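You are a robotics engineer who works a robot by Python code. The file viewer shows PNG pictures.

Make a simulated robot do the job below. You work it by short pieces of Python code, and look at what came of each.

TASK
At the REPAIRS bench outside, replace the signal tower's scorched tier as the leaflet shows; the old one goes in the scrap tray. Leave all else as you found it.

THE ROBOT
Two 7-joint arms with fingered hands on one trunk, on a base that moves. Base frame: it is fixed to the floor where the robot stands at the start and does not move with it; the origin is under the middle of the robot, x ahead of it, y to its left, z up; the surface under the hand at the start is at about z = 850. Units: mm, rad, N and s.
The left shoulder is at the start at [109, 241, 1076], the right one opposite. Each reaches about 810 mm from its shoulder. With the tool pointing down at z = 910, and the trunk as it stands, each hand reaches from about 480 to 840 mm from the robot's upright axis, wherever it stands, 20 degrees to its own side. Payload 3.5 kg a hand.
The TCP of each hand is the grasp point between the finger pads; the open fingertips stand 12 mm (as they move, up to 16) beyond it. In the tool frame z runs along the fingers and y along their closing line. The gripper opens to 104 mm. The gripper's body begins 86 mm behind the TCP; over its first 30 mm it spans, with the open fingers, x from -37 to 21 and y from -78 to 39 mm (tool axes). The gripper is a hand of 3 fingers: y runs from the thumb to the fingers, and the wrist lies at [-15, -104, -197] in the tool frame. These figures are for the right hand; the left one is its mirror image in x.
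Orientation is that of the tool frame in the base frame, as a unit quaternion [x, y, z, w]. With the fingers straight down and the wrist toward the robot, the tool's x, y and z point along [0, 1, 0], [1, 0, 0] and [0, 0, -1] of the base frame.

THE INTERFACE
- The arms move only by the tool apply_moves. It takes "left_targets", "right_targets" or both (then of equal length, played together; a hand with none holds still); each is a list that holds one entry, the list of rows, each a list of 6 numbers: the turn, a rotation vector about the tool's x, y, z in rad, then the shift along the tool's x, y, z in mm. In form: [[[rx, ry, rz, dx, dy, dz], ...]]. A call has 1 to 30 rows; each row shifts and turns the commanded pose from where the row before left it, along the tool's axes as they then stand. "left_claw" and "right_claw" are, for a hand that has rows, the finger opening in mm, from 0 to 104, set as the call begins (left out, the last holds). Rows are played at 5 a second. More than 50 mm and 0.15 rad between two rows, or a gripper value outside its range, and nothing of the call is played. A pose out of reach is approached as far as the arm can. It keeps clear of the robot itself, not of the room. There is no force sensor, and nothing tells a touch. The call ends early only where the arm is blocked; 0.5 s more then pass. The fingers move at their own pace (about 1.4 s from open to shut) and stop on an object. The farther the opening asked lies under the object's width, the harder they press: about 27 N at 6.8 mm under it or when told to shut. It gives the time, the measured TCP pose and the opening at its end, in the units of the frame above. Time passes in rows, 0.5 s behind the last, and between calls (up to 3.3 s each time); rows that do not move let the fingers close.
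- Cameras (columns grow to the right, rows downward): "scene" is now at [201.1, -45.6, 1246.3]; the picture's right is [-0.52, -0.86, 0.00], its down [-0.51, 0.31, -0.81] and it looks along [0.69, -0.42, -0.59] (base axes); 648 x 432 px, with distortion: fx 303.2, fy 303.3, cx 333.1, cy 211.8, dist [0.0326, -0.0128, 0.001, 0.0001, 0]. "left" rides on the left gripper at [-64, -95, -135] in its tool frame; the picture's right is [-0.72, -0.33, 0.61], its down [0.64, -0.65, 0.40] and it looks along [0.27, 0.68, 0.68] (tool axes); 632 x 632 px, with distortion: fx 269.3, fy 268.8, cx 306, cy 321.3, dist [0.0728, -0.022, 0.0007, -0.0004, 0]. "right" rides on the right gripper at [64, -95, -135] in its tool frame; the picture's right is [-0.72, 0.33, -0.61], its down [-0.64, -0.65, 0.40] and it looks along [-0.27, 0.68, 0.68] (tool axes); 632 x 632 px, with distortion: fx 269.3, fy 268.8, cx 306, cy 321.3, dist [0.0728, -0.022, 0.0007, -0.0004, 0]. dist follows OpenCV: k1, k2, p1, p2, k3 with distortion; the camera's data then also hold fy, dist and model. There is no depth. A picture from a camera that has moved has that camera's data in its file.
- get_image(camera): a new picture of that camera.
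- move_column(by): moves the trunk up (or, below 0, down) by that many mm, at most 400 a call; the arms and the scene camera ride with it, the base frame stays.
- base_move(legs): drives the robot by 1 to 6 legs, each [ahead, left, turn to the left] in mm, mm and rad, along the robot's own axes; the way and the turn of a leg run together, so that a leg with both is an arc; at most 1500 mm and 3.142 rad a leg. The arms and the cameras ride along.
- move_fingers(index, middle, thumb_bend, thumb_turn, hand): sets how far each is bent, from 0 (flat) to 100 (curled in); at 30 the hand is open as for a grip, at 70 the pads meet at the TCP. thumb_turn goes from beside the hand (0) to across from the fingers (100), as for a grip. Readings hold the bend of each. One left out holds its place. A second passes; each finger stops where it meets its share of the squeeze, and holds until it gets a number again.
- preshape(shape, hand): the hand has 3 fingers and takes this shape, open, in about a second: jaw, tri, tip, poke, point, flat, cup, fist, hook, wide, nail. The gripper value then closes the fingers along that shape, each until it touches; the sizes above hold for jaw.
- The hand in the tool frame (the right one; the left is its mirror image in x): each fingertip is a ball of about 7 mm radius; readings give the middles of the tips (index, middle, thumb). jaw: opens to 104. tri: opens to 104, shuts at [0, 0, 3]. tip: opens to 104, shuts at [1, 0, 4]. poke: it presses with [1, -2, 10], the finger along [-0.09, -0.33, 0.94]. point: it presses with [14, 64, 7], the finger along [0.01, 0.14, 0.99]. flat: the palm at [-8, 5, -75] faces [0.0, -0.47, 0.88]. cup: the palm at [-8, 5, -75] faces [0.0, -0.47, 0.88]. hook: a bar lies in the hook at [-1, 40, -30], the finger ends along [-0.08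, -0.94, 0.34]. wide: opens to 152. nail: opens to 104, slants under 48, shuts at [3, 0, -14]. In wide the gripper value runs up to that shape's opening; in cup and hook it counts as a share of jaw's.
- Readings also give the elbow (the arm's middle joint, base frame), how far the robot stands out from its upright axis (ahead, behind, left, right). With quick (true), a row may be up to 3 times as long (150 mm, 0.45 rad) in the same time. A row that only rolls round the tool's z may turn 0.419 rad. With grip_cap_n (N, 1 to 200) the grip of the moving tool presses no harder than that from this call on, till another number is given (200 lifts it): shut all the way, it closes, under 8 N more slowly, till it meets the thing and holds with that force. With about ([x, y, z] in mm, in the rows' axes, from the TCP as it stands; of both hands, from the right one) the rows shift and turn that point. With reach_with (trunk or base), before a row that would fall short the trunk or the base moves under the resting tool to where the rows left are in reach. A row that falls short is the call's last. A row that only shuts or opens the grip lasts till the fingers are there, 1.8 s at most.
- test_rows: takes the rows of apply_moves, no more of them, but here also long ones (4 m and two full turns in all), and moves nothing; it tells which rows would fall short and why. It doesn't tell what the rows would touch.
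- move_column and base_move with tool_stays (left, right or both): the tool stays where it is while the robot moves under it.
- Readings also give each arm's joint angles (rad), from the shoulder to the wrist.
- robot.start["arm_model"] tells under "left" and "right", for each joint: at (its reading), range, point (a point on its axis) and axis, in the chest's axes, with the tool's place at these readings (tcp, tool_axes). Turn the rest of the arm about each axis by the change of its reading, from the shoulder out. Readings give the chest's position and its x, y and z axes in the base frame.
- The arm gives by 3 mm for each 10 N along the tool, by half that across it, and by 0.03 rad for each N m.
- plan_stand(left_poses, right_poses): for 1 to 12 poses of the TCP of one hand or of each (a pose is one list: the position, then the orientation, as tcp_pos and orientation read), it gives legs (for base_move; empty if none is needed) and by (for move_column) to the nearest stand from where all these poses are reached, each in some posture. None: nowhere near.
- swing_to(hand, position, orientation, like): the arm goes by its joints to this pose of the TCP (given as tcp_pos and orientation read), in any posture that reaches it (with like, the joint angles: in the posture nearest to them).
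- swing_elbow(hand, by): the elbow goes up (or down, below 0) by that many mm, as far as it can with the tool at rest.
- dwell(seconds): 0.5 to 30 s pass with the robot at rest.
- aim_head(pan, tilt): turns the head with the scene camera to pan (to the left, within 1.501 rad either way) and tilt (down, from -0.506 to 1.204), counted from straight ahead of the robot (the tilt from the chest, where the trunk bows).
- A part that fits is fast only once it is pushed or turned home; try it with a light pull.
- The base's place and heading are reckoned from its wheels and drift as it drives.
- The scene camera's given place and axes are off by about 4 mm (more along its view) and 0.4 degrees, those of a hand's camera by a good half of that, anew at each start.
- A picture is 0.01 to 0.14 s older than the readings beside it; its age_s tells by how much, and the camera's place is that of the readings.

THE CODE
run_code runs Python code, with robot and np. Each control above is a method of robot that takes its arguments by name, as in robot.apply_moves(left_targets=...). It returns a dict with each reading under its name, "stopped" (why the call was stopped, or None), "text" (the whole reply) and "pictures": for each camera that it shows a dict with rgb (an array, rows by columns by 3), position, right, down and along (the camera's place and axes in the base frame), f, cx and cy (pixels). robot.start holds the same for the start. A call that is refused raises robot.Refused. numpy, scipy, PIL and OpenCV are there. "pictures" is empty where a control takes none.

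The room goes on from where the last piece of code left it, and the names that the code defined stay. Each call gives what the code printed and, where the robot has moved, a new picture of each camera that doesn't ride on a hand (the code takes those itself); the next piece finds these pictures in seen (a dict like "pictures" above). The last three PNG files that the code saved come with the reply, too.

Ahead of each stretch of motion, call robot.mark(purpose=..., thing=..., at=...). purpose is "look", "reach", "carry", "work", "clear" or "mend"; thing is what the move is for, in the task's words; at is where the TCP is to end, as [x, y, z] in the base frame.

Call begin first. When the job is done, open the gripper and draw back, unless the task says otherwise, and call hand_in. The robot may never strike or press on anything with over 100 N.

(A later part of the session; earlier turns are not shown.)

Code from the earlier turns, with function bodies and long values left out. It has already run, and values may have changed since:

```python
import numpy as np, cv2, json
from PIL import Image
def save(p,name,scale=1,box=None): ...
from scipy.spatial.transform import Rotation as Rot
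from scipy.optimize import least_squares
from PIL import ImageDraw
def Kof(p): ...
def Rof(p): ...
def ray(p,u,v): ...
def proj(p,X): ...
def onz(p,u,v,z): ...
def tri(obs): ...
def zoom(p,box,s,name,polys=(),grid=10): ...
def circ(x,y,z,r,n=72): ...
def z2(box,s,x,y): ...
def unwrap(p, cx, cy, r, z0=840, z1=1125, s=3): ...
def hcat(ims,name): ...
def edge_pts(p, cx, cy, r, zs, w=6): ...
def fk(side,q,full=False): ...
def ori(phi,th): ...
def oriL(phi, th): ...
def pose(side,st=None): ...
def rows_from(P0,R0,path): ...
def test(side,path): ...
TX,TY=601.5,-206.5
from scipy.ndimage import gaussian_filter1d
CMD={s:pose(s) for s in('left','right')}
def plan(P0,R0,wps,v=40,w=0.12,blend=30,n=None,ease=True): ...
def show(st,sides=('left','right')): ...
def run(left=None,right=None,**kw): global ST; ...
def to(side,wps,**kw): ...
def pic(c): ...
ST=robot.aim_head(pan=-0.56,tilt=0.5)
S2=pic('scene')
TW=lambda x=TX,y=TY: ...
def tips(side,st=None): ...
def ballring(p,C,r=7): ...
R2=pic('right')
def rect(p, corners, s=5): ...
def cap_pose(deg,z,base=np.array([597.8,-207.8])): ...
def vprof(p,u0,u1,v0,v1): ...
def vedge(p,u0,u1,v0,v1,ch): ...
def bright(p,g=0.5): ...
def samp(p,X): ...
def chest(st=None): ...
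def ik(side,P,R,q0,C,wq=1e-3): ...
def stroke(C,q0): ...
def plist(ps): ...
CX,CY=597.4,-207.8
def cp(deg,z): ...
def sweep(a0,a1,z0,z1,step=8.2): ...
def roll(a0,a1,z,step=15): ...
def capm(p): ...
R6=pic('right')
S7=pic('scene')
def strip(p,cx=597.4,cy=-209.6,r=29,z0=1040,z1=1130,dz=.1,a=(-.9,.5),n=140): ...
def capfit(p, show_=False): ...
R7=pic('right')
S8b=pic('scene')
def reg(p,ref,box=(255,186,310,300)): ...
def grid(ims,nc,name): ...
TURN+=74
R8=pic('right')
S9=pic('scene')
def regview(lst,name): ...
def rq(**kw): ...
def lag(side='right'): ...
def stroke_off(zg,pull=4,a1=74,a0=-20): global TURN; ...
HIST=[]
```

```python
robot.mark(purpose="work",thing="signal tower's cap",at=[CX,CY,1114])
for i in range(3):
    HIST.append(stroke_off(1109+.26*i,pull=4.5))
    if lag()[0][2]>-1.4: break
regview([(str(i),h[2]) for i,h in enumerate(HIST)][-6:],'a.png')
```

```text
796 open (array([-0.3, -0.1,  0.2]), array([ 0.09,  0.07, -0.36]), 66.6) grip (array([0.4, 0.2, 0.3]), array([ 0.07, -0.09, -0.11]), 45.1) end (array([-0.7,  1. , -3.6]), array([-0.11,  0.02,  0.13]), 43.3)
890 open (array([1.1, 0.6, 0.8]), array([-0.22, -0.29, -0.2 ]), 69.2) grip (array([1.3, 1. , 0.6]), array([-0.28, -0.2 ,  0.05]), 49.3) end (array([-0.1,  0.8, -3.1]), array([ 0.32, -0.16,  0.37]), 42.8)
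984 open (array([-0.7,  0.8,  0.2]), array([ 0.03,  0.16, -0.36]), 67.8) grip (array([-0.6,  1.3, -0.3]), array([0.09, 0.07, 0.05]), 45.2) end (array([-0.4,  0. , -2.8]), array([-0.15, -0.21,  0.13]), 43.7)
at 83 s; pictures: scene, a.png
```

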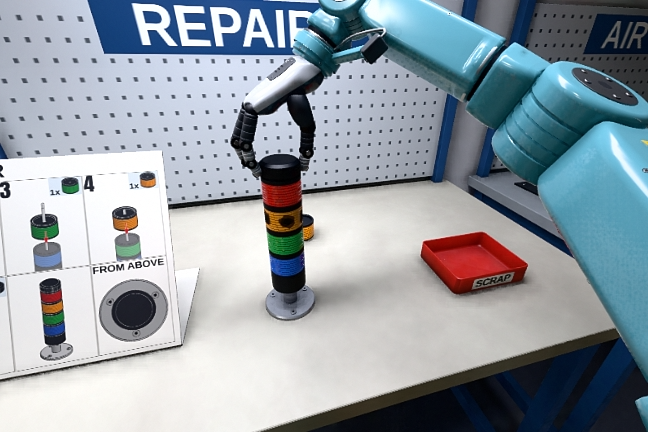

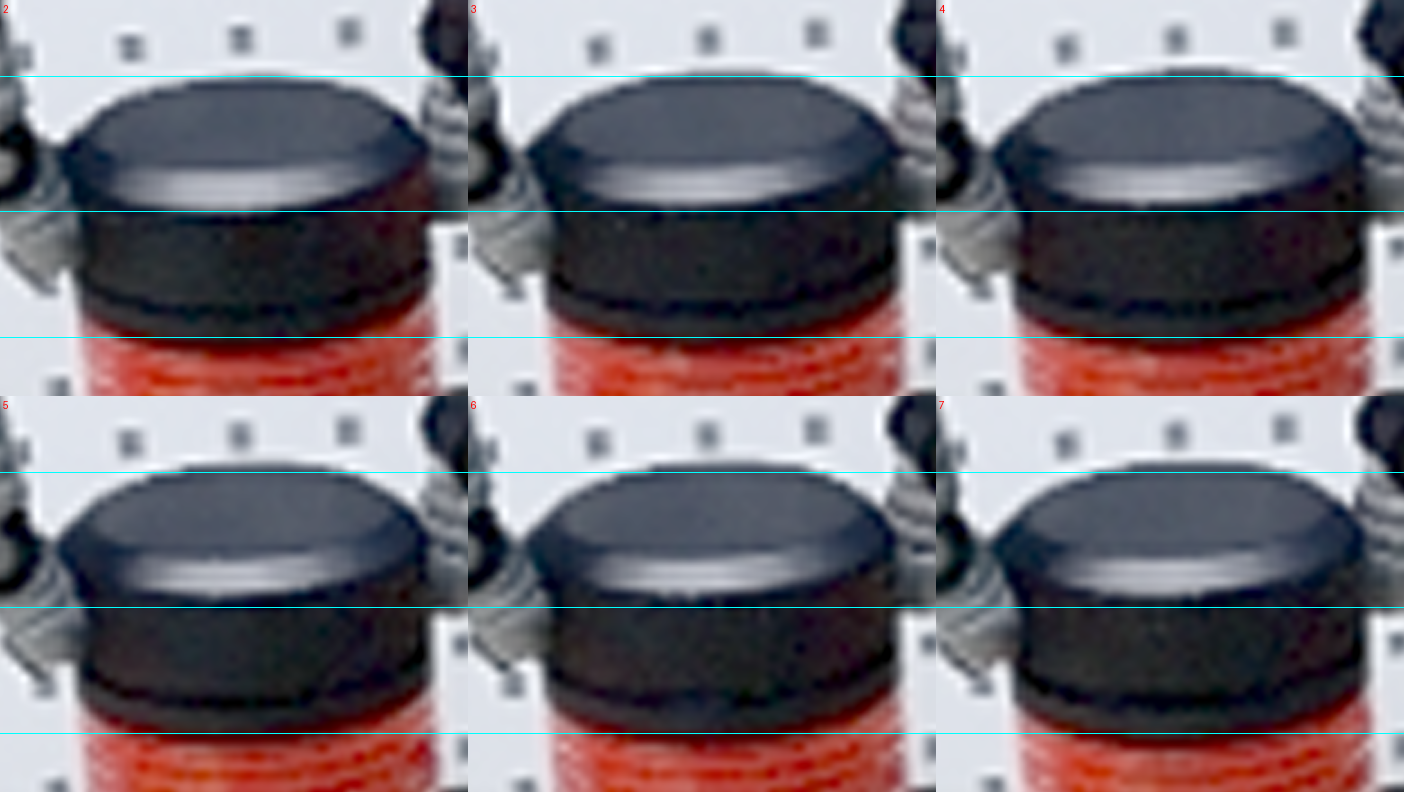

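```python
def gapm(p,z0=1040,z1=1135):
    cc,Z,A=strip(p,a=(-.6,.1),n=70,z1=z1)
    def peak(g,Z,z0,z1):
        m=np.where((Z>z0)&(Z<z1))[0];i=g[m].argmax();w=np.clip(g[m]-(g[m].max()+np.median(g[m]))/2,0,None);w[np.abs(np.arange(len(m))-i)>20]=0;return (Z[m]*w).sum()/max(w.sum(),1e-9)
    gr=-np.gradient(gaussian_filter1d(cc[...,0],5,axis=0),axis=0)
    zr=np.array([peak(gr[:,j],Z,1084,1104) for j in range(len(A))])
    pr=np.polyfit(A,zr,1);ok=np.abs(zr-np.polyval(pr,A))<np.percentile(np.abs(zr-np.polyval(pr,A)),75);pr=np.polyfit(A[ok],zr[ok],1);zs=np.polyval(pr,A)
    zz=np.arange(-50,35,.1);al=np.stack([np.stack([np.interp(zz+zs[j],Z,cc[:,j,k]) for k in range(3)],-1) for j in range(len(A))],1)
    prof=al.mean(1);g=prof[:,1]
    zk=peak(g,zz,15,28);zb=peak(np.gradient(gaussian_filter1d(prof[:,0],4)),zz,-39,-29);zo=peak(-np.gradient(gaussian_filter1d(prof[:,0],4)),zz,-47,-38)
    return np.round([zk,zb,zo,zk/-zo*42.6-18.25],2),Image.fromarray((255*np.clip(al[::-1][:450]/160,0,1)**.6).astype(np.uint8)).resize((130,900))
ims=[]
for i,h in enumerate(HIST):
    a,_=gapm(h[0]);b,im=gapm(h[1]);t=reg(h[2],S2);ims.append(im)
    print(326+94*i,a,b,round(vedge(h[2],275,284,145,160,None)-t[1],2))
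hcat(ims,'a.png')
```

```text
326 [ 26.05 -33.53 -42.77   7.69] [ 19.26 -32.55 -41.14   1.69] 154.28
420 [ 26.9  -33.9  -43.37   8.17] [ 19.07 -32.23 -40.58   1.77] 153.82
514 [ 26.14 -32.85 -41.99   8.27] [ 19.9  -32.71 -41.24   2.31] 154.35
608 [ 26.73 -33.07 -42.54   8.52] [ 19.82 -32.63 -41.13   2.28] 153.86
702 [ 26.97 -33.53 -42.93   8.51] [ 20.12 -32.59 -41.03   2.63] 153.38
796 [ 26.88 -33.05 -42.24   8.85] [ 20.6  -33.17 -41.74   2.77] 153.49
890 [ 26.95 -33.02 -42.13   9.  ] [ 20.46 -32.11 -40.59   3.22] 153.38
984 [ 27.12 -33.3  -42.51   8.93] [ 21.04 -32.73 -41.23   3.49] 153.22
at 83 s; pictures: a.png
```

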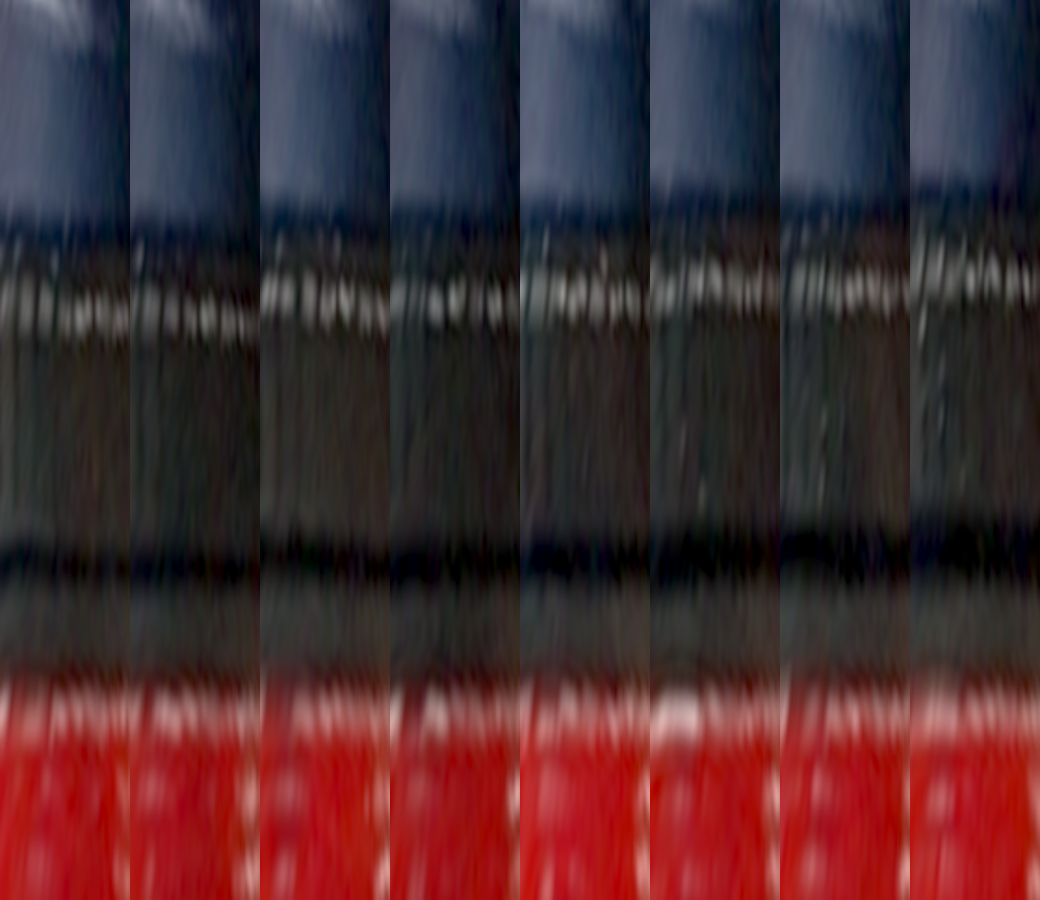

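```python
robot.mark(purpose="work",thing="signal tower's cap",at=[CX,CY,1115])
for i in range(2):
    HIST.append(stroke_off(1109.7+.26*i,pull=4.5))
    print(gapm(HIST[-1][1])[0])
    if lag()[0][2]>-1.4: break
regview([(str(i),h[2]) for i,h in enumerate(HIST)][-3:],'a.png')
```

```text
1078 open (array([0.7, 0.3, 0.4]), array([ 0.07, -0.09, -0.36]), 68.2) grip (array([0.2, 0.2, 0.6]), array([ 0.16, -0.03, -0.11]), 48.6) end (array([ 0.6,  0.9, -2.6]), array([ 0.29, -0.39,  0.13]), 42.7)
[ 21.38 -32.81 -41.3    3.8 ]
1172 open (array([ 0.6, -0.1, -0.1]), array([-0.09, -0.07, -0.2 ]), 66.9) grip (array([ 0.2, -0.3,  0. ]), array([-0.09, -0.07,  0.21]), 46.0) end (array([ 0.8,  0.3, -1.9]), array([ 0.2 , -0.26, -0.1 ]), 42.7)
[ 21.5  -32.46 -40.86   4.17]
at 96 s; pictures: scene, a.png
```

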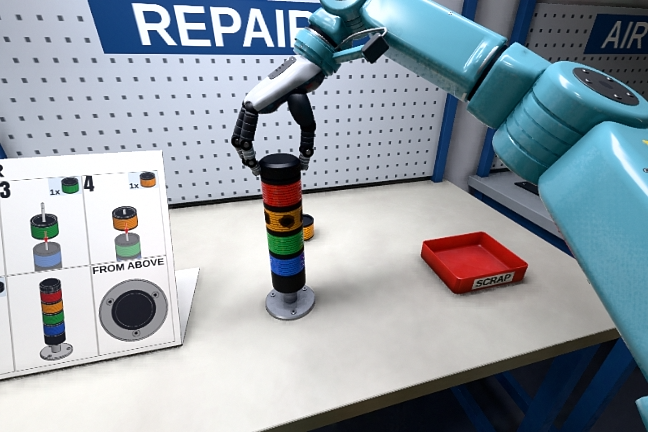

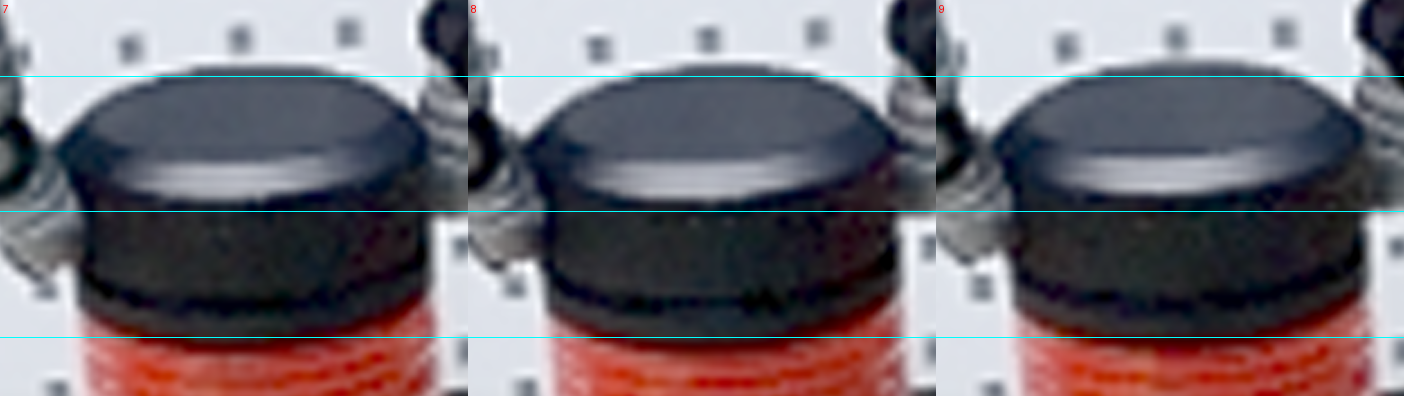

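```python
def stroke_off(zg,pull=4.5,a1=74,a0=-20):
    global TURN
    t0=ST['time_s']
    rq(right=[CMD['right'],cp(a1-7,zg)]+roll(a1-7,a0,zg,21),right_claw=66)
    o=lag()
    rq(right=[cp(a0,zg),cp(a0+5,zg+pull)]+roll(a0+5,a1,zg+pull,18),right_claw=0);TURN+=a1-a0
    p=pic('right')
    print(TURN,round(ST['time_s']-t0,1),'open',o,'end',lag(),gapm(p)[0])
    return p,p,pic('scene')
robot.mark(purpose="work",thing="signal tower's cap",at=[CX,CY,1116])
HIST.append(stroke_off(1110.2,pull=5))
regview([(str(i),h[2]) for i,h in enumerate(HIST)][-3:],'a.png')
```

```text
1266 5.4 open (array([ 0.1, -1. ,  0.1]), array([-0.  ,  0.  , -0.27]), 68.6) end (array([ 0.4,  0.9, -2.3]), array([0.26, 0.2 , 0.13]), 42.8) [ 21.64 -32.62 -41.01   4.23]
at 101 s; pictures: scene, a.png
```

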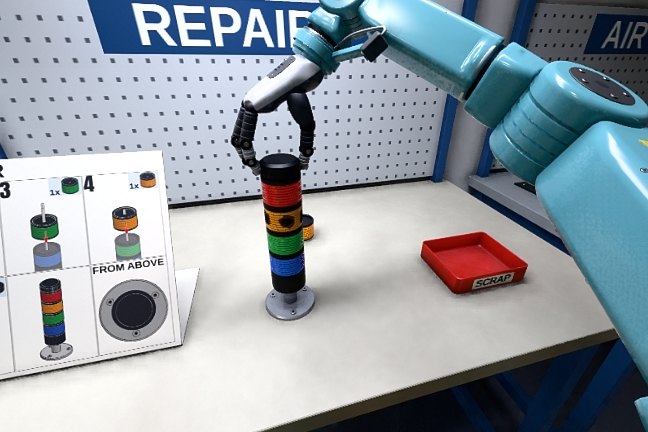

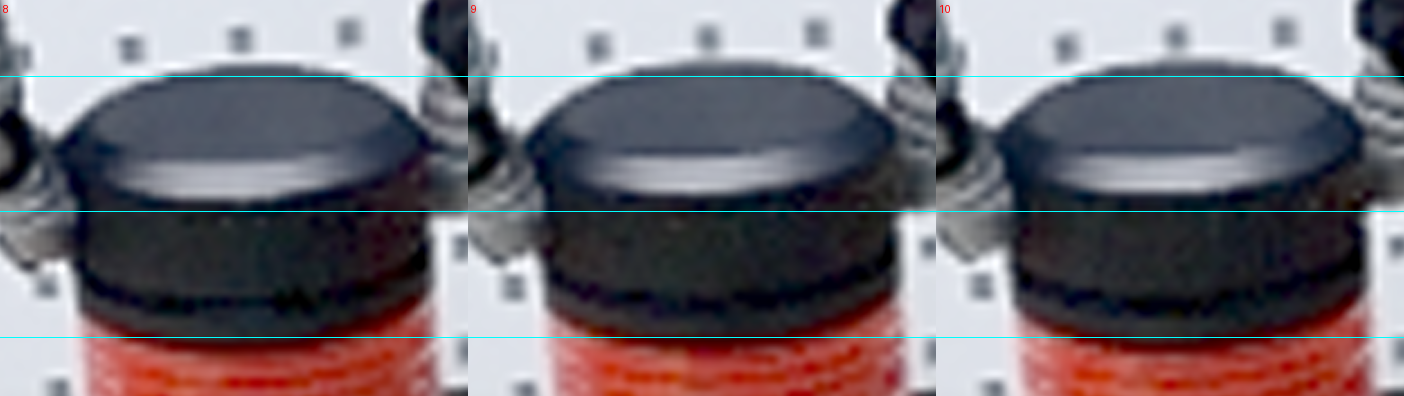

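```python
def go_on(n):
    for i in range(n):
        g0=gapm(HIST[-1][1])[0][3]
        HIST.append(stroke_off(1105.8+TURN/360,pull=6))
        if lag()[0][2]>-1.4 or gapm(HIST[-1][1])[0][3]-g0>1.1: print('free?');break
    regview([(str(i),h[2]) for i,h in enumerate(HIST)][-3:],'a.png')
robot.mark(purpose="work",thing="signal tower's cap",at=[CX,CY,1116])
go_on(3)
```

```text
1360 5.7 open (array([-0.5, -0.2,  0.7]), array([-0.32,  0.06, -0.27]), 66.4) end (array([ 0.9, -0.1, -4.1]), array([-0.02, -0.11,  0.49]), 42.0) [ 22.16 -32.65 -41.16   4.69]
1454 5.5 open (array([0.2, 0.1, 0.9]), array([ 0.16, -0.03,  0.21]), 65.8) end (array([ 0.5,  0.7, -3.4]), array([ 0.08, -0.24, -0.1 ]), 42.3) [ 22.23 -32.73 -41.24   4.71]
1548 5.3 open (array([ 0.3, -1. ,  1.7]), array([-0.07,  0.09, -0.36]), 65.7) end (array([0. , 1.4, 0.3]), array([ 0.32, -0.16,  0.13]), 44.6) [ 26.59 -32.67 -41.01   9.37]
free?
at 118 s; pictures: scene, a.png
```

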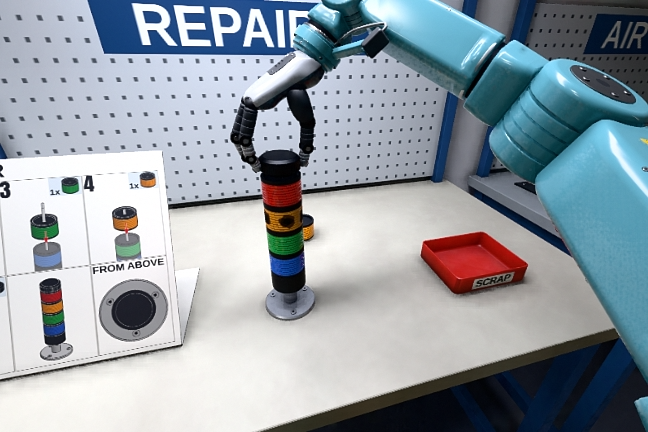

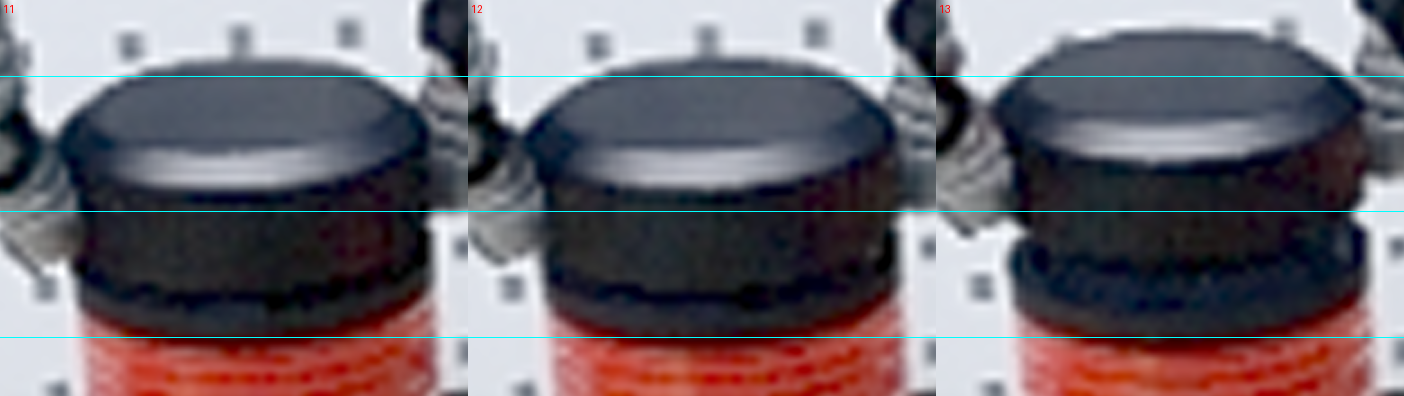

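```python
CAPREF=dict(pic=HIST[-1][1],scene=HIST[-1][2],st=ST,cmd=CMD['right'])
show(ST,['right'])
robot.mark(purpose="carry",thing="signal tower's cap",at=[CX,CY,1142])
path=[cp(72,1119),cp(66,1124),cp(58,1130),cp(50,1135),cp(42,1139),cp(34,1141),cp(30,1142)]
print(test('right',path))
run(right=path)
R9=pic('right');S10=pic('scene');L5=pic('left')
hcat([zoom(bright(R9,.7),(200,290,380,490),4.5,None),zoom(bright(S10,.7),(245,115,315,215),9,None)],'a.png')
```

```text
right tcp [ 597.4 -206.4 1116.1] err [0.  1.4 0.3] rot err [ 0.32 -0.16  0.13] w 44.6 tips [[5.7, 29.7, 3.4], [-11.2, 28.9, 3.8], [0.1, -33.1, 2.7]] q [-0.859, 2.522, 1.578, 1.012, 2.232, -1.543, -0.764] elbow [343.4, -393.4, 1192.0]
t 117.9 stopped None chest [88.8, 0.4, 1081.2]
every row is in reach
right fingertips at the last pose, as now bent (base frame): [[621.0, -189.0, 1138.0], [628.0, -204.0, 1138.0], [568.0, -226.0, 1140.0]]
right tcp [ 598.5 -207.2 1143.5] err [1.1 0.6 1.5] rot err [-0.   -0.    0.25] w 43.7 tips [[5.7, 31.0, 4.9], [-11.2, 28.9, 3.8], [1.1, -34.4, 3.4]] q [-0.644, 2.426, 1.408, 1.37, 1.918, -1.311, 0.164] elbow [307.5, -420.1, 1227.0]
t 119.8 stopped None chest [89.0, 0.1, 1080.9]
at 120 s; pictures: scene, a.png
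```

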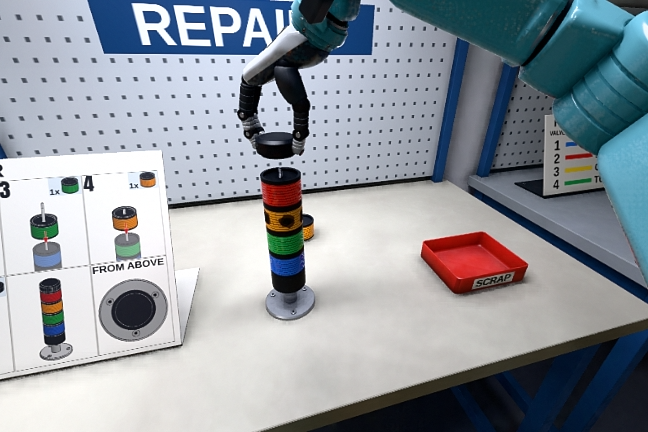

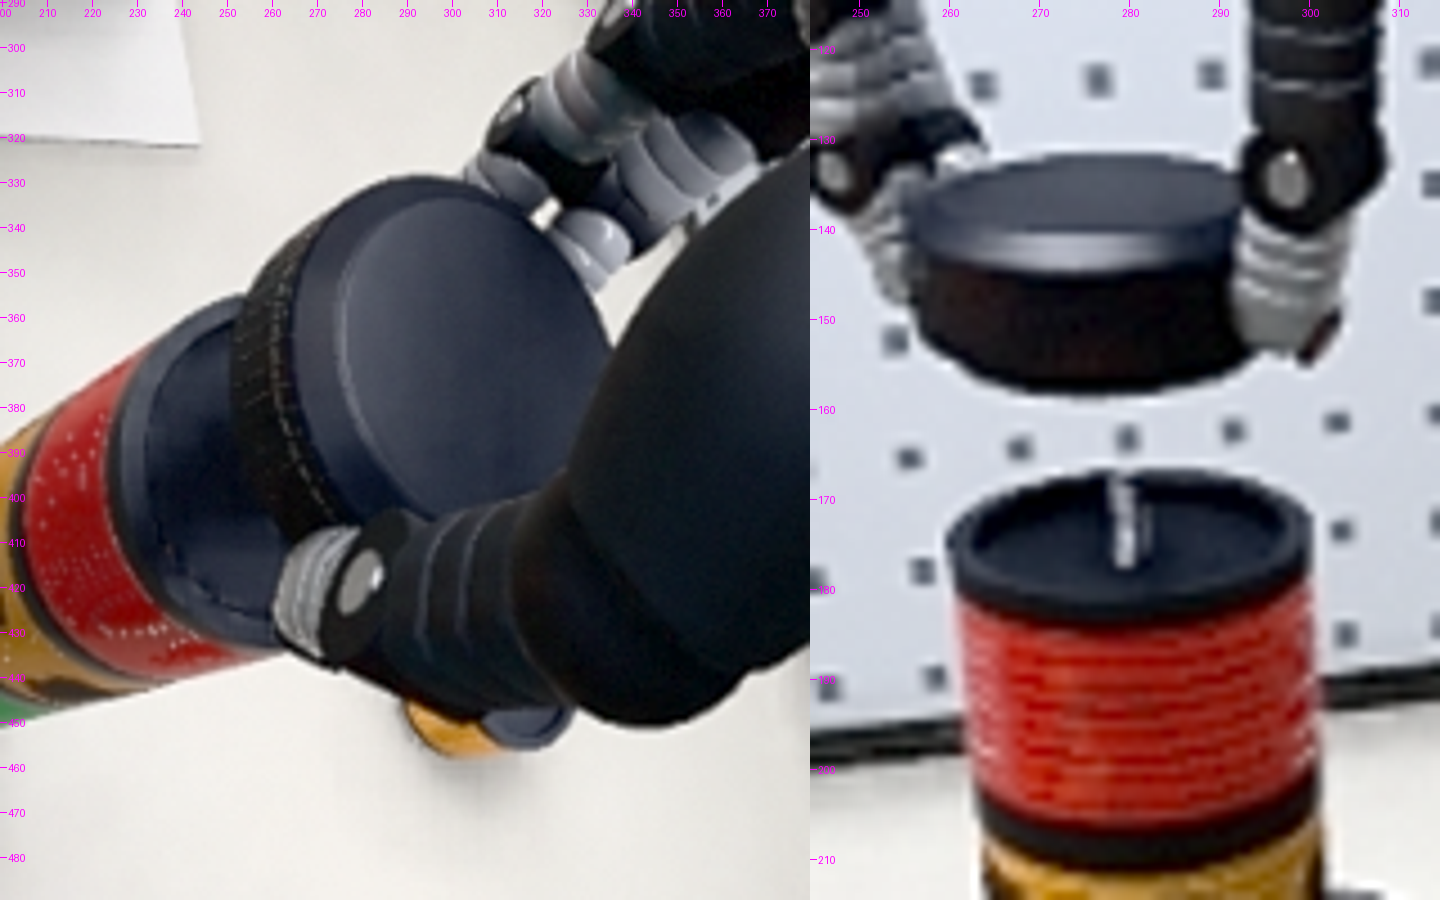

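```python
CAPREF2=dict(pic=R9,scene=S10,st=ST,cmd=CMD['right'])
D10=cp(10,0)[1];CAPB=np.array([560,-355.])
RL=oriL(-78,35);fL=np.array([np.cos(np.radians(-78)),np.sin(np.radians(-78)),0])
REDG=np.array([601.5,-206.5,1074])-2*fL
preL=REDG-62*RL[:,2]
pr=to('right',[((580,-330,1140),cp(20,0)[1]),((*CAPB,1020),D10),((*CAPB,882),D10)],blend=60,v=36)
pl=to('left',[((575,-60,1215),oriL(-82,55)),(preL,RL)],blend=60,n=len(pr))
print(len(pr),preL)
print(robot.test_rows(left_targets=[rows_from(*CMD['left'],pl)],right_targets=[rows_from(*CMD['right'],pr)])['text'])
robot.mark(purpose="carry",thing="signal tower's cap",at=[*CAPB,882])
run(left=pl,right=pr,left_claw=84)
R10=pic('right');S11=pic('scene');L6=pic('left')
zoom(L6,(150,200,500,550),3.2,'a.png',[circ(TX,TY,1093,29),circ(TX,TY,1053,29)]+[ballring(L6,c) for c in tips('left')],grid=20)
zoom(R10,(150,200,500,550),3.2,'b.png',grid=20)
```

```text
13 [ 590.52487685 -154.86610518 1109.56173905]
every row is in reach
left fingertips at the last pose, as now bent (base frame): [[649.0, -149.0, 1113.0], [648.0, -140.0, 1099.0], [533.0, -169.0, 1109.0]]
right fingertips at the last pose, as now bent (base frame): [[590.0, -343.0, 879.0], [591.0, -360.0, 879.0], [527.0, -360.0, 880.0]]
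left tcp [ 590.5 -155.9 1111.2] err [-0.  -1.   1.6] rot err [ 0.15  0.03 -0.02] w 83.2 tips [[-6.0, 48.9, 4.4], [10.6, 49.2, 4.0], [0.0, -50.2, 2.9]] q [1.801, 0.058, -1.075, 1.592, 0.742, -1.302, 1.97] elbow [411.0, 230.9, 1081.8]
right tcp [ 560.6 -355.4  882. ] err [ 0.6 -0.4  0. ] rot err [-0.06 -0.25  0.3 ] w 43.5 tips [[5.7, 31.0, 4.9], [-11.2, 28.9, 3.8], [0.1, -32.4, 2.4]] q [-0.822, 1.873, 1.004, 1.922, 1.337, -0.86, 0.569] elbow [216.7, -522.1, 1113.0]
t 122.9 stopped None chest [90.1, -0.1, 1078.1]
at 123 s; pictures: scene, a.png, b.png
```

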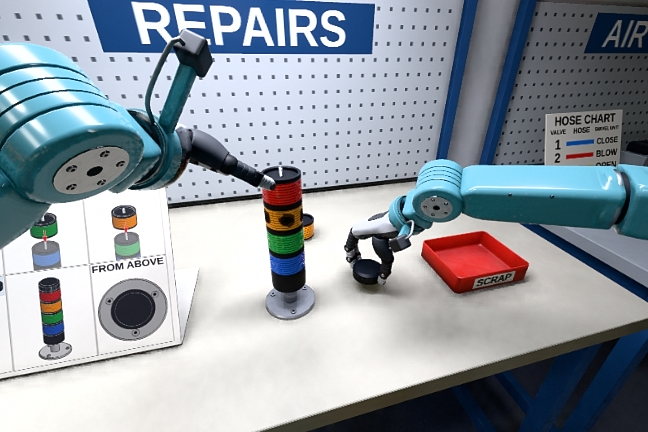

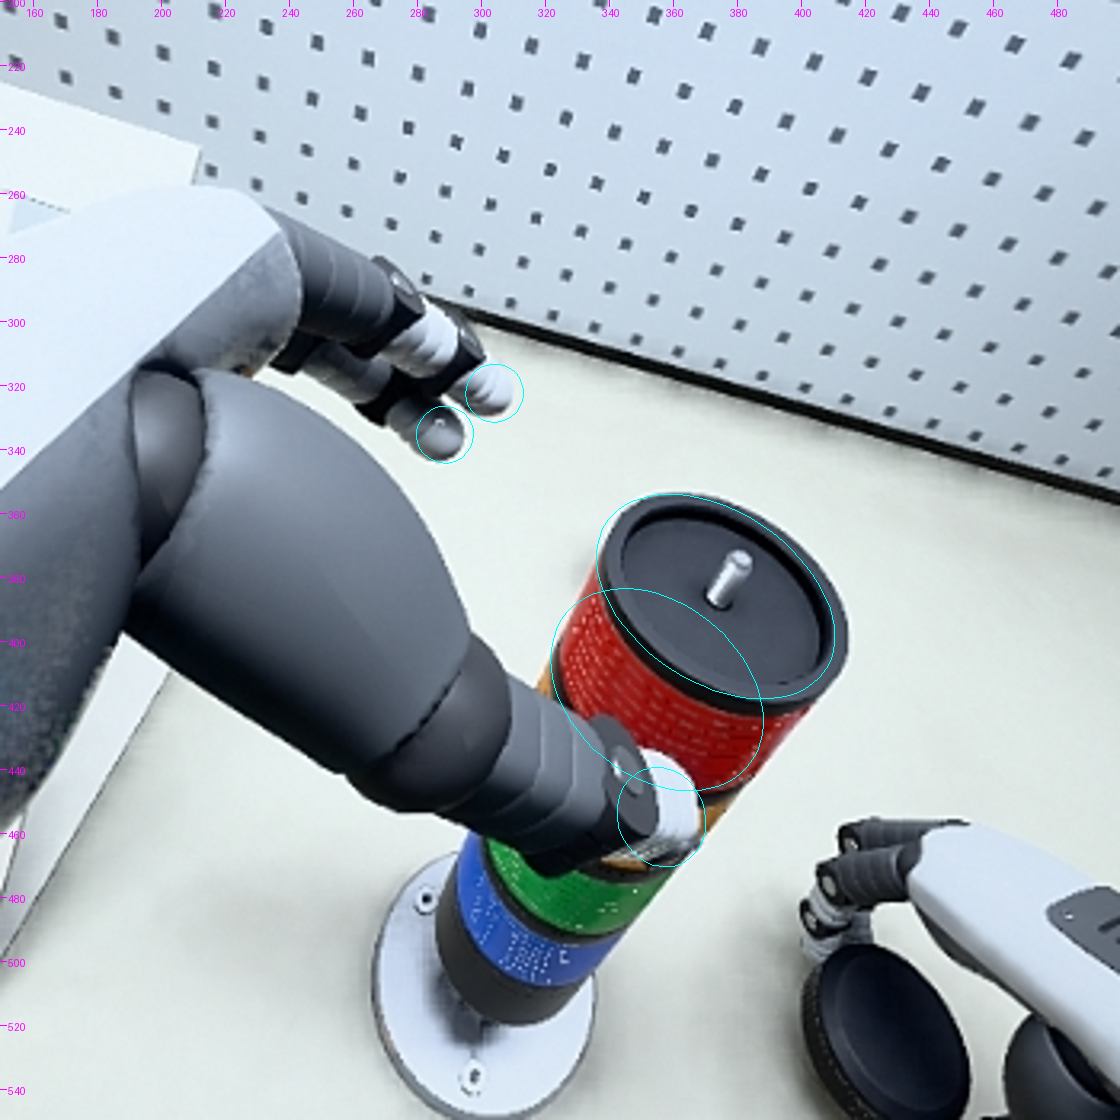

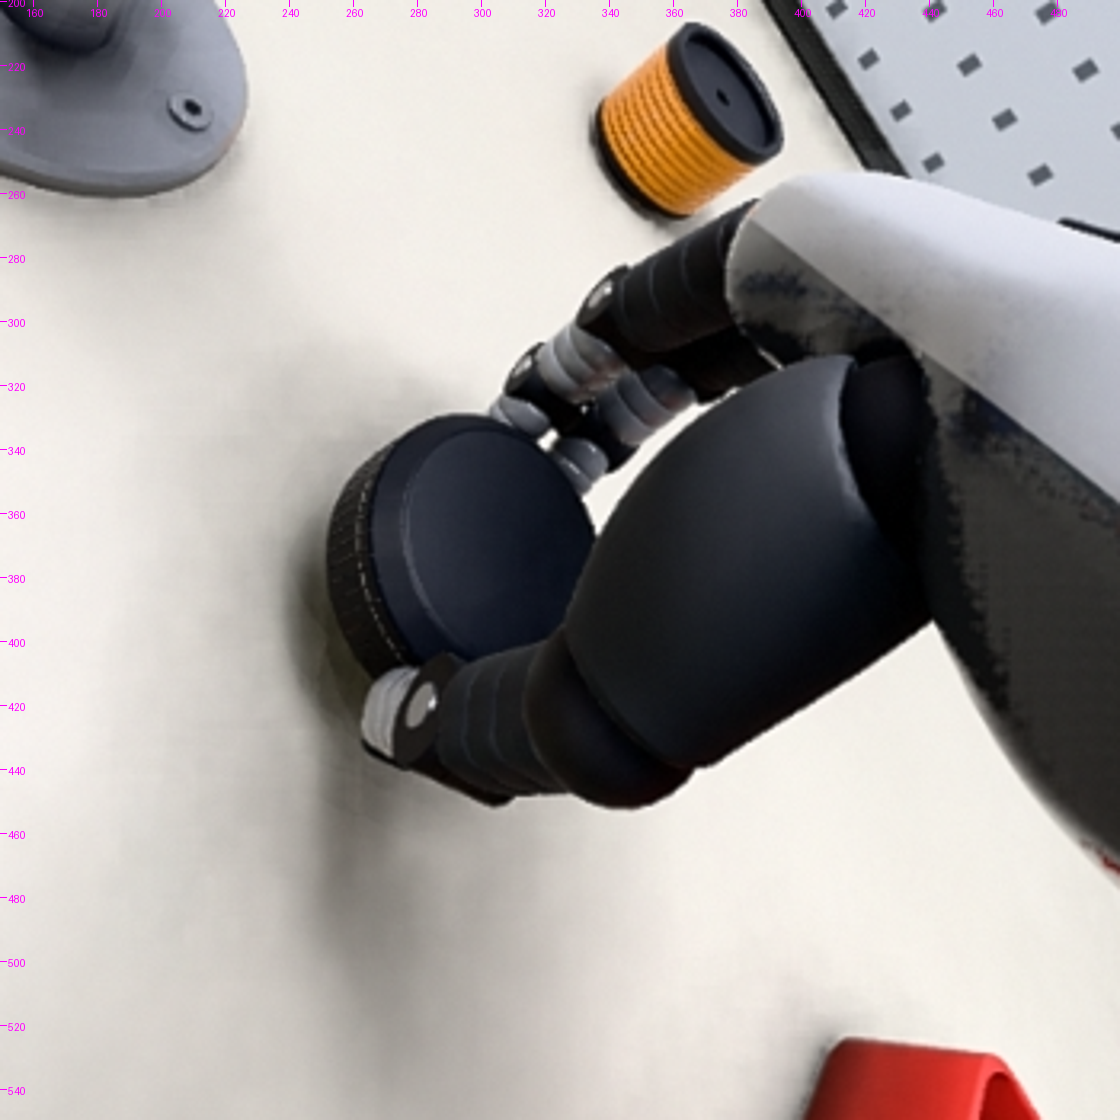

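```python
def chan(p,kind):
    a=p['rgb'].astype(np.float32)
    if kind=='lum': return a.mean(2)
    if kind=='min': return a.min(2)
    if kind=='r': return a[...,0]
    if kind=='g': return a[...,1]
    if kind=='b': return a[...,2]
def feat_pts(p,C,Rm,f,n=40):
    # f: ('arc',r,dz,a0,a1,kind,pol) or ('sil',r,dz0,dz1,side,kind,pol); angles in deg from the camera's azimuth
    c=Rm.T@(p['position']-C);az=np.arctan2(c[1],c[0])
    if f[0]=='arc':
        A=az+np.radians(np.linspace(f[3],f[4],n));X=np.c_[f[1]*np.cos(A),f[1]*np.sin(A),np.full(n,f[2])]
    else:
        A=az+f[4]*np.arccos(f[1]/np.hypot(c[0],c[1]));X=np.c_[np.full(n,f[1]*np.cos(A)),np.full(n,f[1]*np.sin(A)),np.linspace(f[2],f[3],n)]
    return C+X@Rm.T
def fitcyl(p,x0,feats,free=(0,1,2),iters=((5,),(3,),(2,),(2,)),vis=None,box=None,s=6,ming=6):
    # x: cx,cy,cz,tiltx,tilty,scale
    x=np.array(list(x0)+[0,0,1][len(x0)-3:],float);free=list(free)
    def pts(x,f):
        g=list(f);g[1]=f[1]*x[5];g[2]=f[2]*x[5]
        if f[0]=='sil': g[3]=f[3]*x[5]
        return proj(p,feat_pts(p,x[:3],Rot.from_rotvec([x[3],x[4],0]).as_matrix(),g))
    for (w,) in iters:
        obs=[]
        for f in feats:
            uv=pts(x,f);t=np.gradient(uv,axis=0);t/=np.linalg.norm(t,axis=1)[:,None];nn=np.c_[t[:,1],-t[:,0]]
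            cen=proj(p,x[:3]+[0,0,f[2] if f[0]=='arc' else (f[2]+f[3])/2])[0]
            nn*=np.sign(((uv-cen)*nn).sum(1).mean())
            d=np.arange(-w-1,w+1.01,.1);Q=(uv[:,None]+nn[:,None]*d[None,:,None]).astype(np.float32)
            v=gaussian_filter1d(cv2.remap(chan(p,f[5]),Q[...,0],Q[...,1],cv2.INTER_CUBIC),4,axis=1)
            g=np.gradient(v,axis=1)*10*f[6];g[:,:10]=0;g[:,-10:]=0;i=g.argmax(1);gm=g.max(1)
            wt=np.clip(g-.6*gm[:,None],0,None)*(np.abs(np.arange(len(d))[None]-i[:,None])<12);e=(wt*d).sum(1)/np.maximum(wt.sum(1),1e-9)
            ok=(gm>ming)&(i>10)&(i<len(d)-11);obs.append((f,uv+nn*e[:,None],nn,ok))
        def res(y):
            xx=x.copy();xx[free]=y;return np.concatenate([(((pts(xx,f)-q)*nn).sum(1))[ok] for f,q,nn,ok in obs])
        sol=least_squares(res,x[free],loss='cauchy',f_scale=.4,x_scale=np.array([1,1,1,.02,.02,.01])[free]);x[free]=sol.x
    rr=[(int(ok.sum()),round(float(np.median((((pts(x,f)-q)*nn).sum(1))[ok])),2) if ok.any() else None) for f,q,nn,ok in obs]
    im=None
    if box:
        im=zoom(bright(p,.7),box,s,None);dr=ImageDraw.Draw(im);T=lambda q:((q[0]+.5-box[0])*s,(q[1]+.5-box[1])*s)
        for f,q,nn,ok in obs:
            dr.line([T(a) for a in pts(x,f)],fill=(0,255,255))
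            for a in q[ok]: u,v=T(a);dr.ellipse([u-1,v-1,u+1,v+1],fill=(255,255,0))
    return x,rr,im
R_=29
FL=[('arc',R_,0,95,265,'lum',1),('arc',R_,-5.8,-65,65,'r',1),('arc',R_,-39.5,-60,-20,'r',-1),('arc',R_,-39.5,20,60,'r',-1),('sil',R_,-45,-3,1,'min',1),('sil',R_,-45,-3,-1,'min',1),('sil',R_,-190,-110,1,'min',1),('arc',24.5,0,110,250,'lum',1)]
for free in((0,1,2),(0,1,5),(0,1,2,3,4)):
    x,rr,im=fitcyl(L6,[598,-206,1094],FL,free,box=(280,340,430,530),s=6);print(x.round(3),rr)
im.save('a.png')
FC=[('arc',29,0,110,200,'lum',1),('arc',29,0,-60,25,'b',-1),('arc',29,-16,-60,15,'lum',1)]
P,R=pose('right')
x,rr,im=fitcyl(R10,[*P[:2],P[2]+3],FC,(0,1,2),box=(240,315,350,425),s=8);print(x.round(2),R.T@(x[:3]-P),rr);im.save('b.png')
```

```text
[ 5.996430e+02 -2.077650e+02  1.095583e+03  0.000000e+00  0.000000e+00
  1.000000e+00] [(40, -0.07), (39, -0.39), (36, 0.27), (23, 0.15), (40, -0.17), (40, -0.02), (40, 0.23), (40, -0.05)]
[ 6.00906e+02 -2.08915e+02  1.09400e+03  0.00000e+00  0.00000e+00
  1.01100e+00] [(40, -0.07), (39, -0.39), (36, 0.27), (23, 0.15), (40, -0.17), (40, -0.02), (40, 0.23), (40, -0.05)]
[ 5.994030e+02 -2.076360e+02  1.095683e+03 -7.000000e-03 -8.000000e-03
  1.000000e+00] [(40, 0.03), (39, -0.02), (36, 0.14), (23, 0.13), (40, -0.08), (40, -0.09), (40, -0.01), (40, 0.04)]
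[ 560.82 -355.84  888.02    0.      0.      1.  ] [-0.48318105  0.1661634  -6.01879241] [(13, 0.26), (40, 0.65), (40, -0.22)]
at 123 s; pictures: a.png, b.png
```

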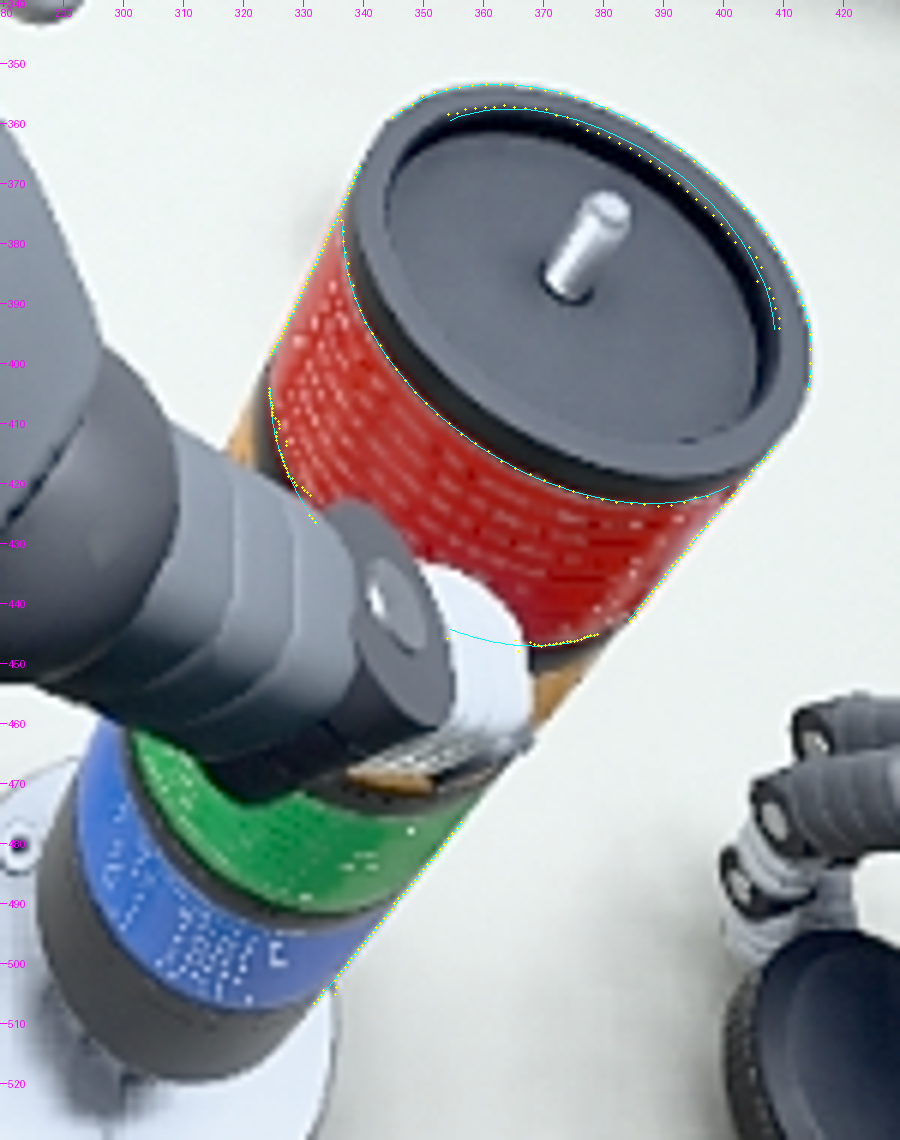

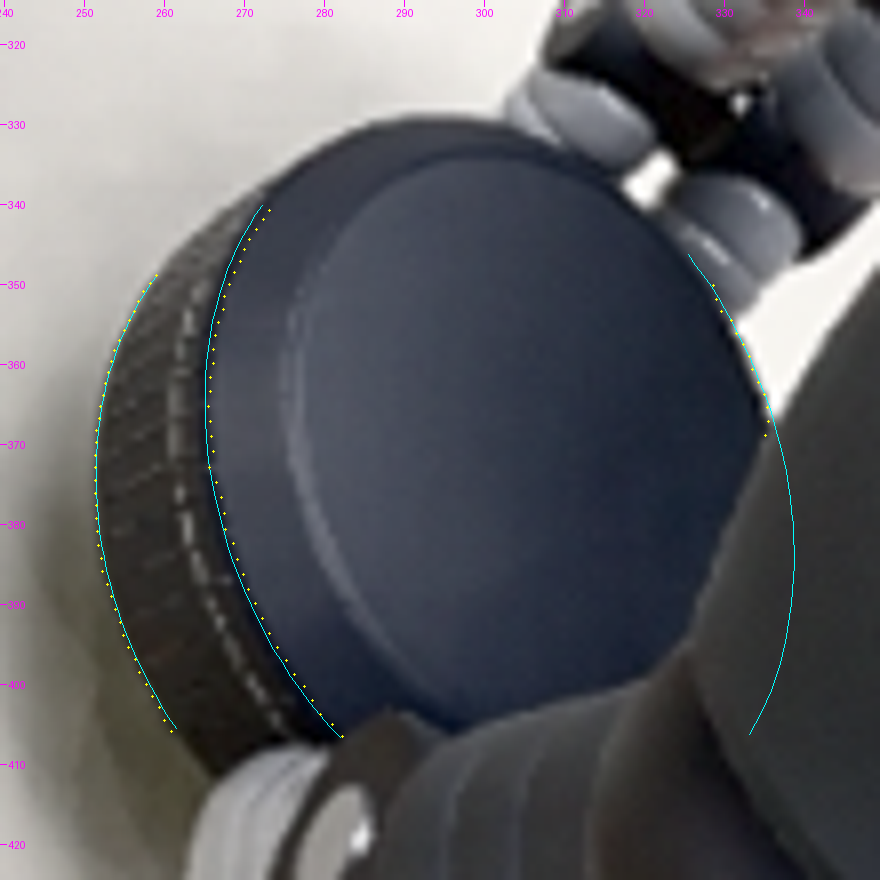

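```python
REDG=np.array([600.0,-206.2,1075.5])
robot.mark(purpose="carry",thing="signal tower's cap",at=[*CAPB,859])
pl=to('left',[(REDG,RL)],v=14);pr=to('right',[((*CAPB,859),D10)],n=len(pl))
run(left=pl,right=pr)
R11=pic('right');S12=pic('scene');L7=pic('left')
FL2=[('arc',R_,0,95,265,'lum',1),('arc',R_,-5.8,-20,65,'r',1),('sil',R_,-45,-3,1,'min',1),('arc',24.3,0,110,250,'lum',1)]
x,rr,im=fitcyl(L7,[600,-208,1095],FL2,(0,1,2),box=(240,290,400,480),s=5);print(x.round(2),rr,tips('left').round(1))
hcat([im,zoom(bright(R11,.7),(230,300,350,450),5,None)],'a.png')
```

```text
left tcp [ 597.5 -206.5 1077.2] err [-2.5 -0.3  1.7] rot err [ 0.24 -0.11 -0.13] w 83.2 tips [[-6.0, 48.9, 4.4], [10.6, 49.2, 4.0], [0.0, -50.2, 2.9]] q [1.838, -0.052, -1.241, 1.431, 0.71, -1.161, 2.07] elbow [409.7, 200.8, 1090.2]
right tcp [ 561.1 -354.2  864.8] err [1.1 0.8 5.8] rot err [ 0.03 -0.32  0.23] w 42.9 tips [[6.2, 30.4, 4.7], [-12.6, 28.9, 4.7], [0.3, -34.1, 3.7]] q [-0.796, 1.895, 0.899, 1.916, 1.3, -0.782, 0.609] elbow [219.0, -517.2, 1119.2]
t 124.8 stopped None chest [89.5, 0.7, 1080.7]
[ 5.99320e+02 -2.05410e+02  1.09814e+03  0.00000e+00  0.00000e+00
  1.00000e+00] [(36, 0.02), (39, 0.01), (40, 0.0), (40, -0.47)] [[ 646.8 -203.3 1079.7]
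 [ 645.1 -193.6 1066.4]
 [ 548.9 -219.1 1075.4]]
at 125 s; pictures: scene, a.png
```

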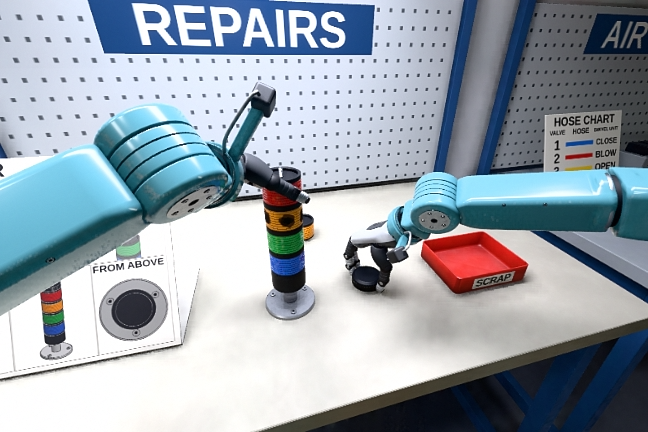

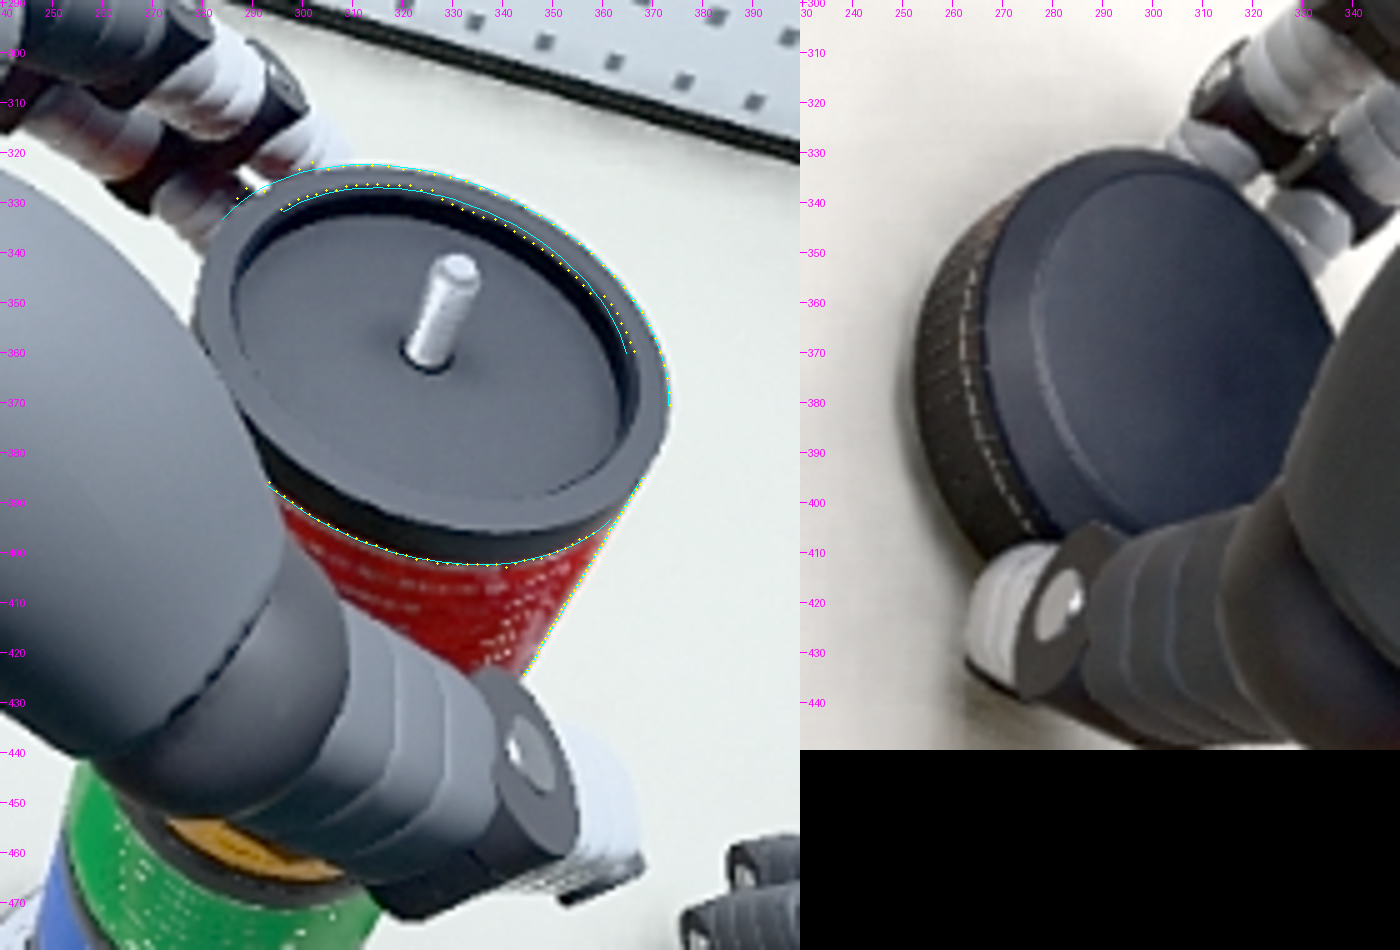

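```python
robot.mark(purpose="clear",thing="signal tower's cap",at=[*CAPB,864.5])
run(right=[(np.array([*CAPB,862.5]),D10),(np.array([*CAPB,864.5]),D10)])
CAPDOWN=dict(pic=pic('right'),st=ST)
run(right=[CMD['right']],right_claw=76)
CAPDOWN['open']=pic('right')
show(ST,['left'])
L7=pic('left')
x,rr,im=fitcyl(L7,[600,-207,1096],FL2,(0,1,2),box=(240,290,400,480),s=5);print(x.round(2),rr,tips('left').round(1))
hcat([im,zoom(bright(CAPDOWN['open'],.7),(230,300,350,450),5,None)],'a.png')
```

```text
right tcp [ 560.4 -354.8  865.4] err [0.4 0.2 0.9] rot err [-0.07 -0.09  0.39] w 42.9 tips [[6.2, 30.4, 4.7], [-12.6, 28.9, 4.7], [0.3, -34.1, 3.7]] q [-0.789, 1.894, 0.897, 1.918, 1.307, -0.791, 0.604] elbow [219.5, -519.9, 1117.6]
t 125.4 stopped None chest [89.6, 0.4, 1079.9]
right tcp [ 560.2 -355.   865.1] err [0.2 0.  0.6] rot err [-0.06 -0.25  0.39] w 76.6 tips [[5.7, 45.5, 3.6], [-10.5, 44.7, 4.0], [-0.9, -46.9, 2.7]] q [-0.791, 1.892, 0.897, 1.918, 1.307, -0.789, 0.604] elbow [218.6, -521.5, 1117.2]
t 126.8 stopped None chest [89.6, 0.4, 1080.0]
left tcp [ 598.9 -207.2 1077.2] err [-1.1 -1.   1.7] rot err [ 0.24 -0.11 -0.13] w 83.2 tips [[-6.0, 48.9, 4.4], [10.6, 49.2, 4.0], [0.0, -50.2, 2.9]] q [1.838, -0.051, -1.239, 1.431, 0.71, -1.162, 2.07] elbow [409.7, 200.8, 1090.2]
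t 126.8 stopped None chest [89.6, 0.4, 1080.0]
[ 5.98450e+02 -2.06750e+02  1.09669e+03  0.00000e+00  0.00000e+00
  1.00000e+00] [(40, 0.01), (39, -0.03), (40, 0.02), (40, -0.47)] [[ 648.2 -204.  1079.7]
 [ 646.5 -194.3 1066.4]
 [ 550.3 -219.8 1075.4]]
at 127 s; pictures: scene, a.png
```

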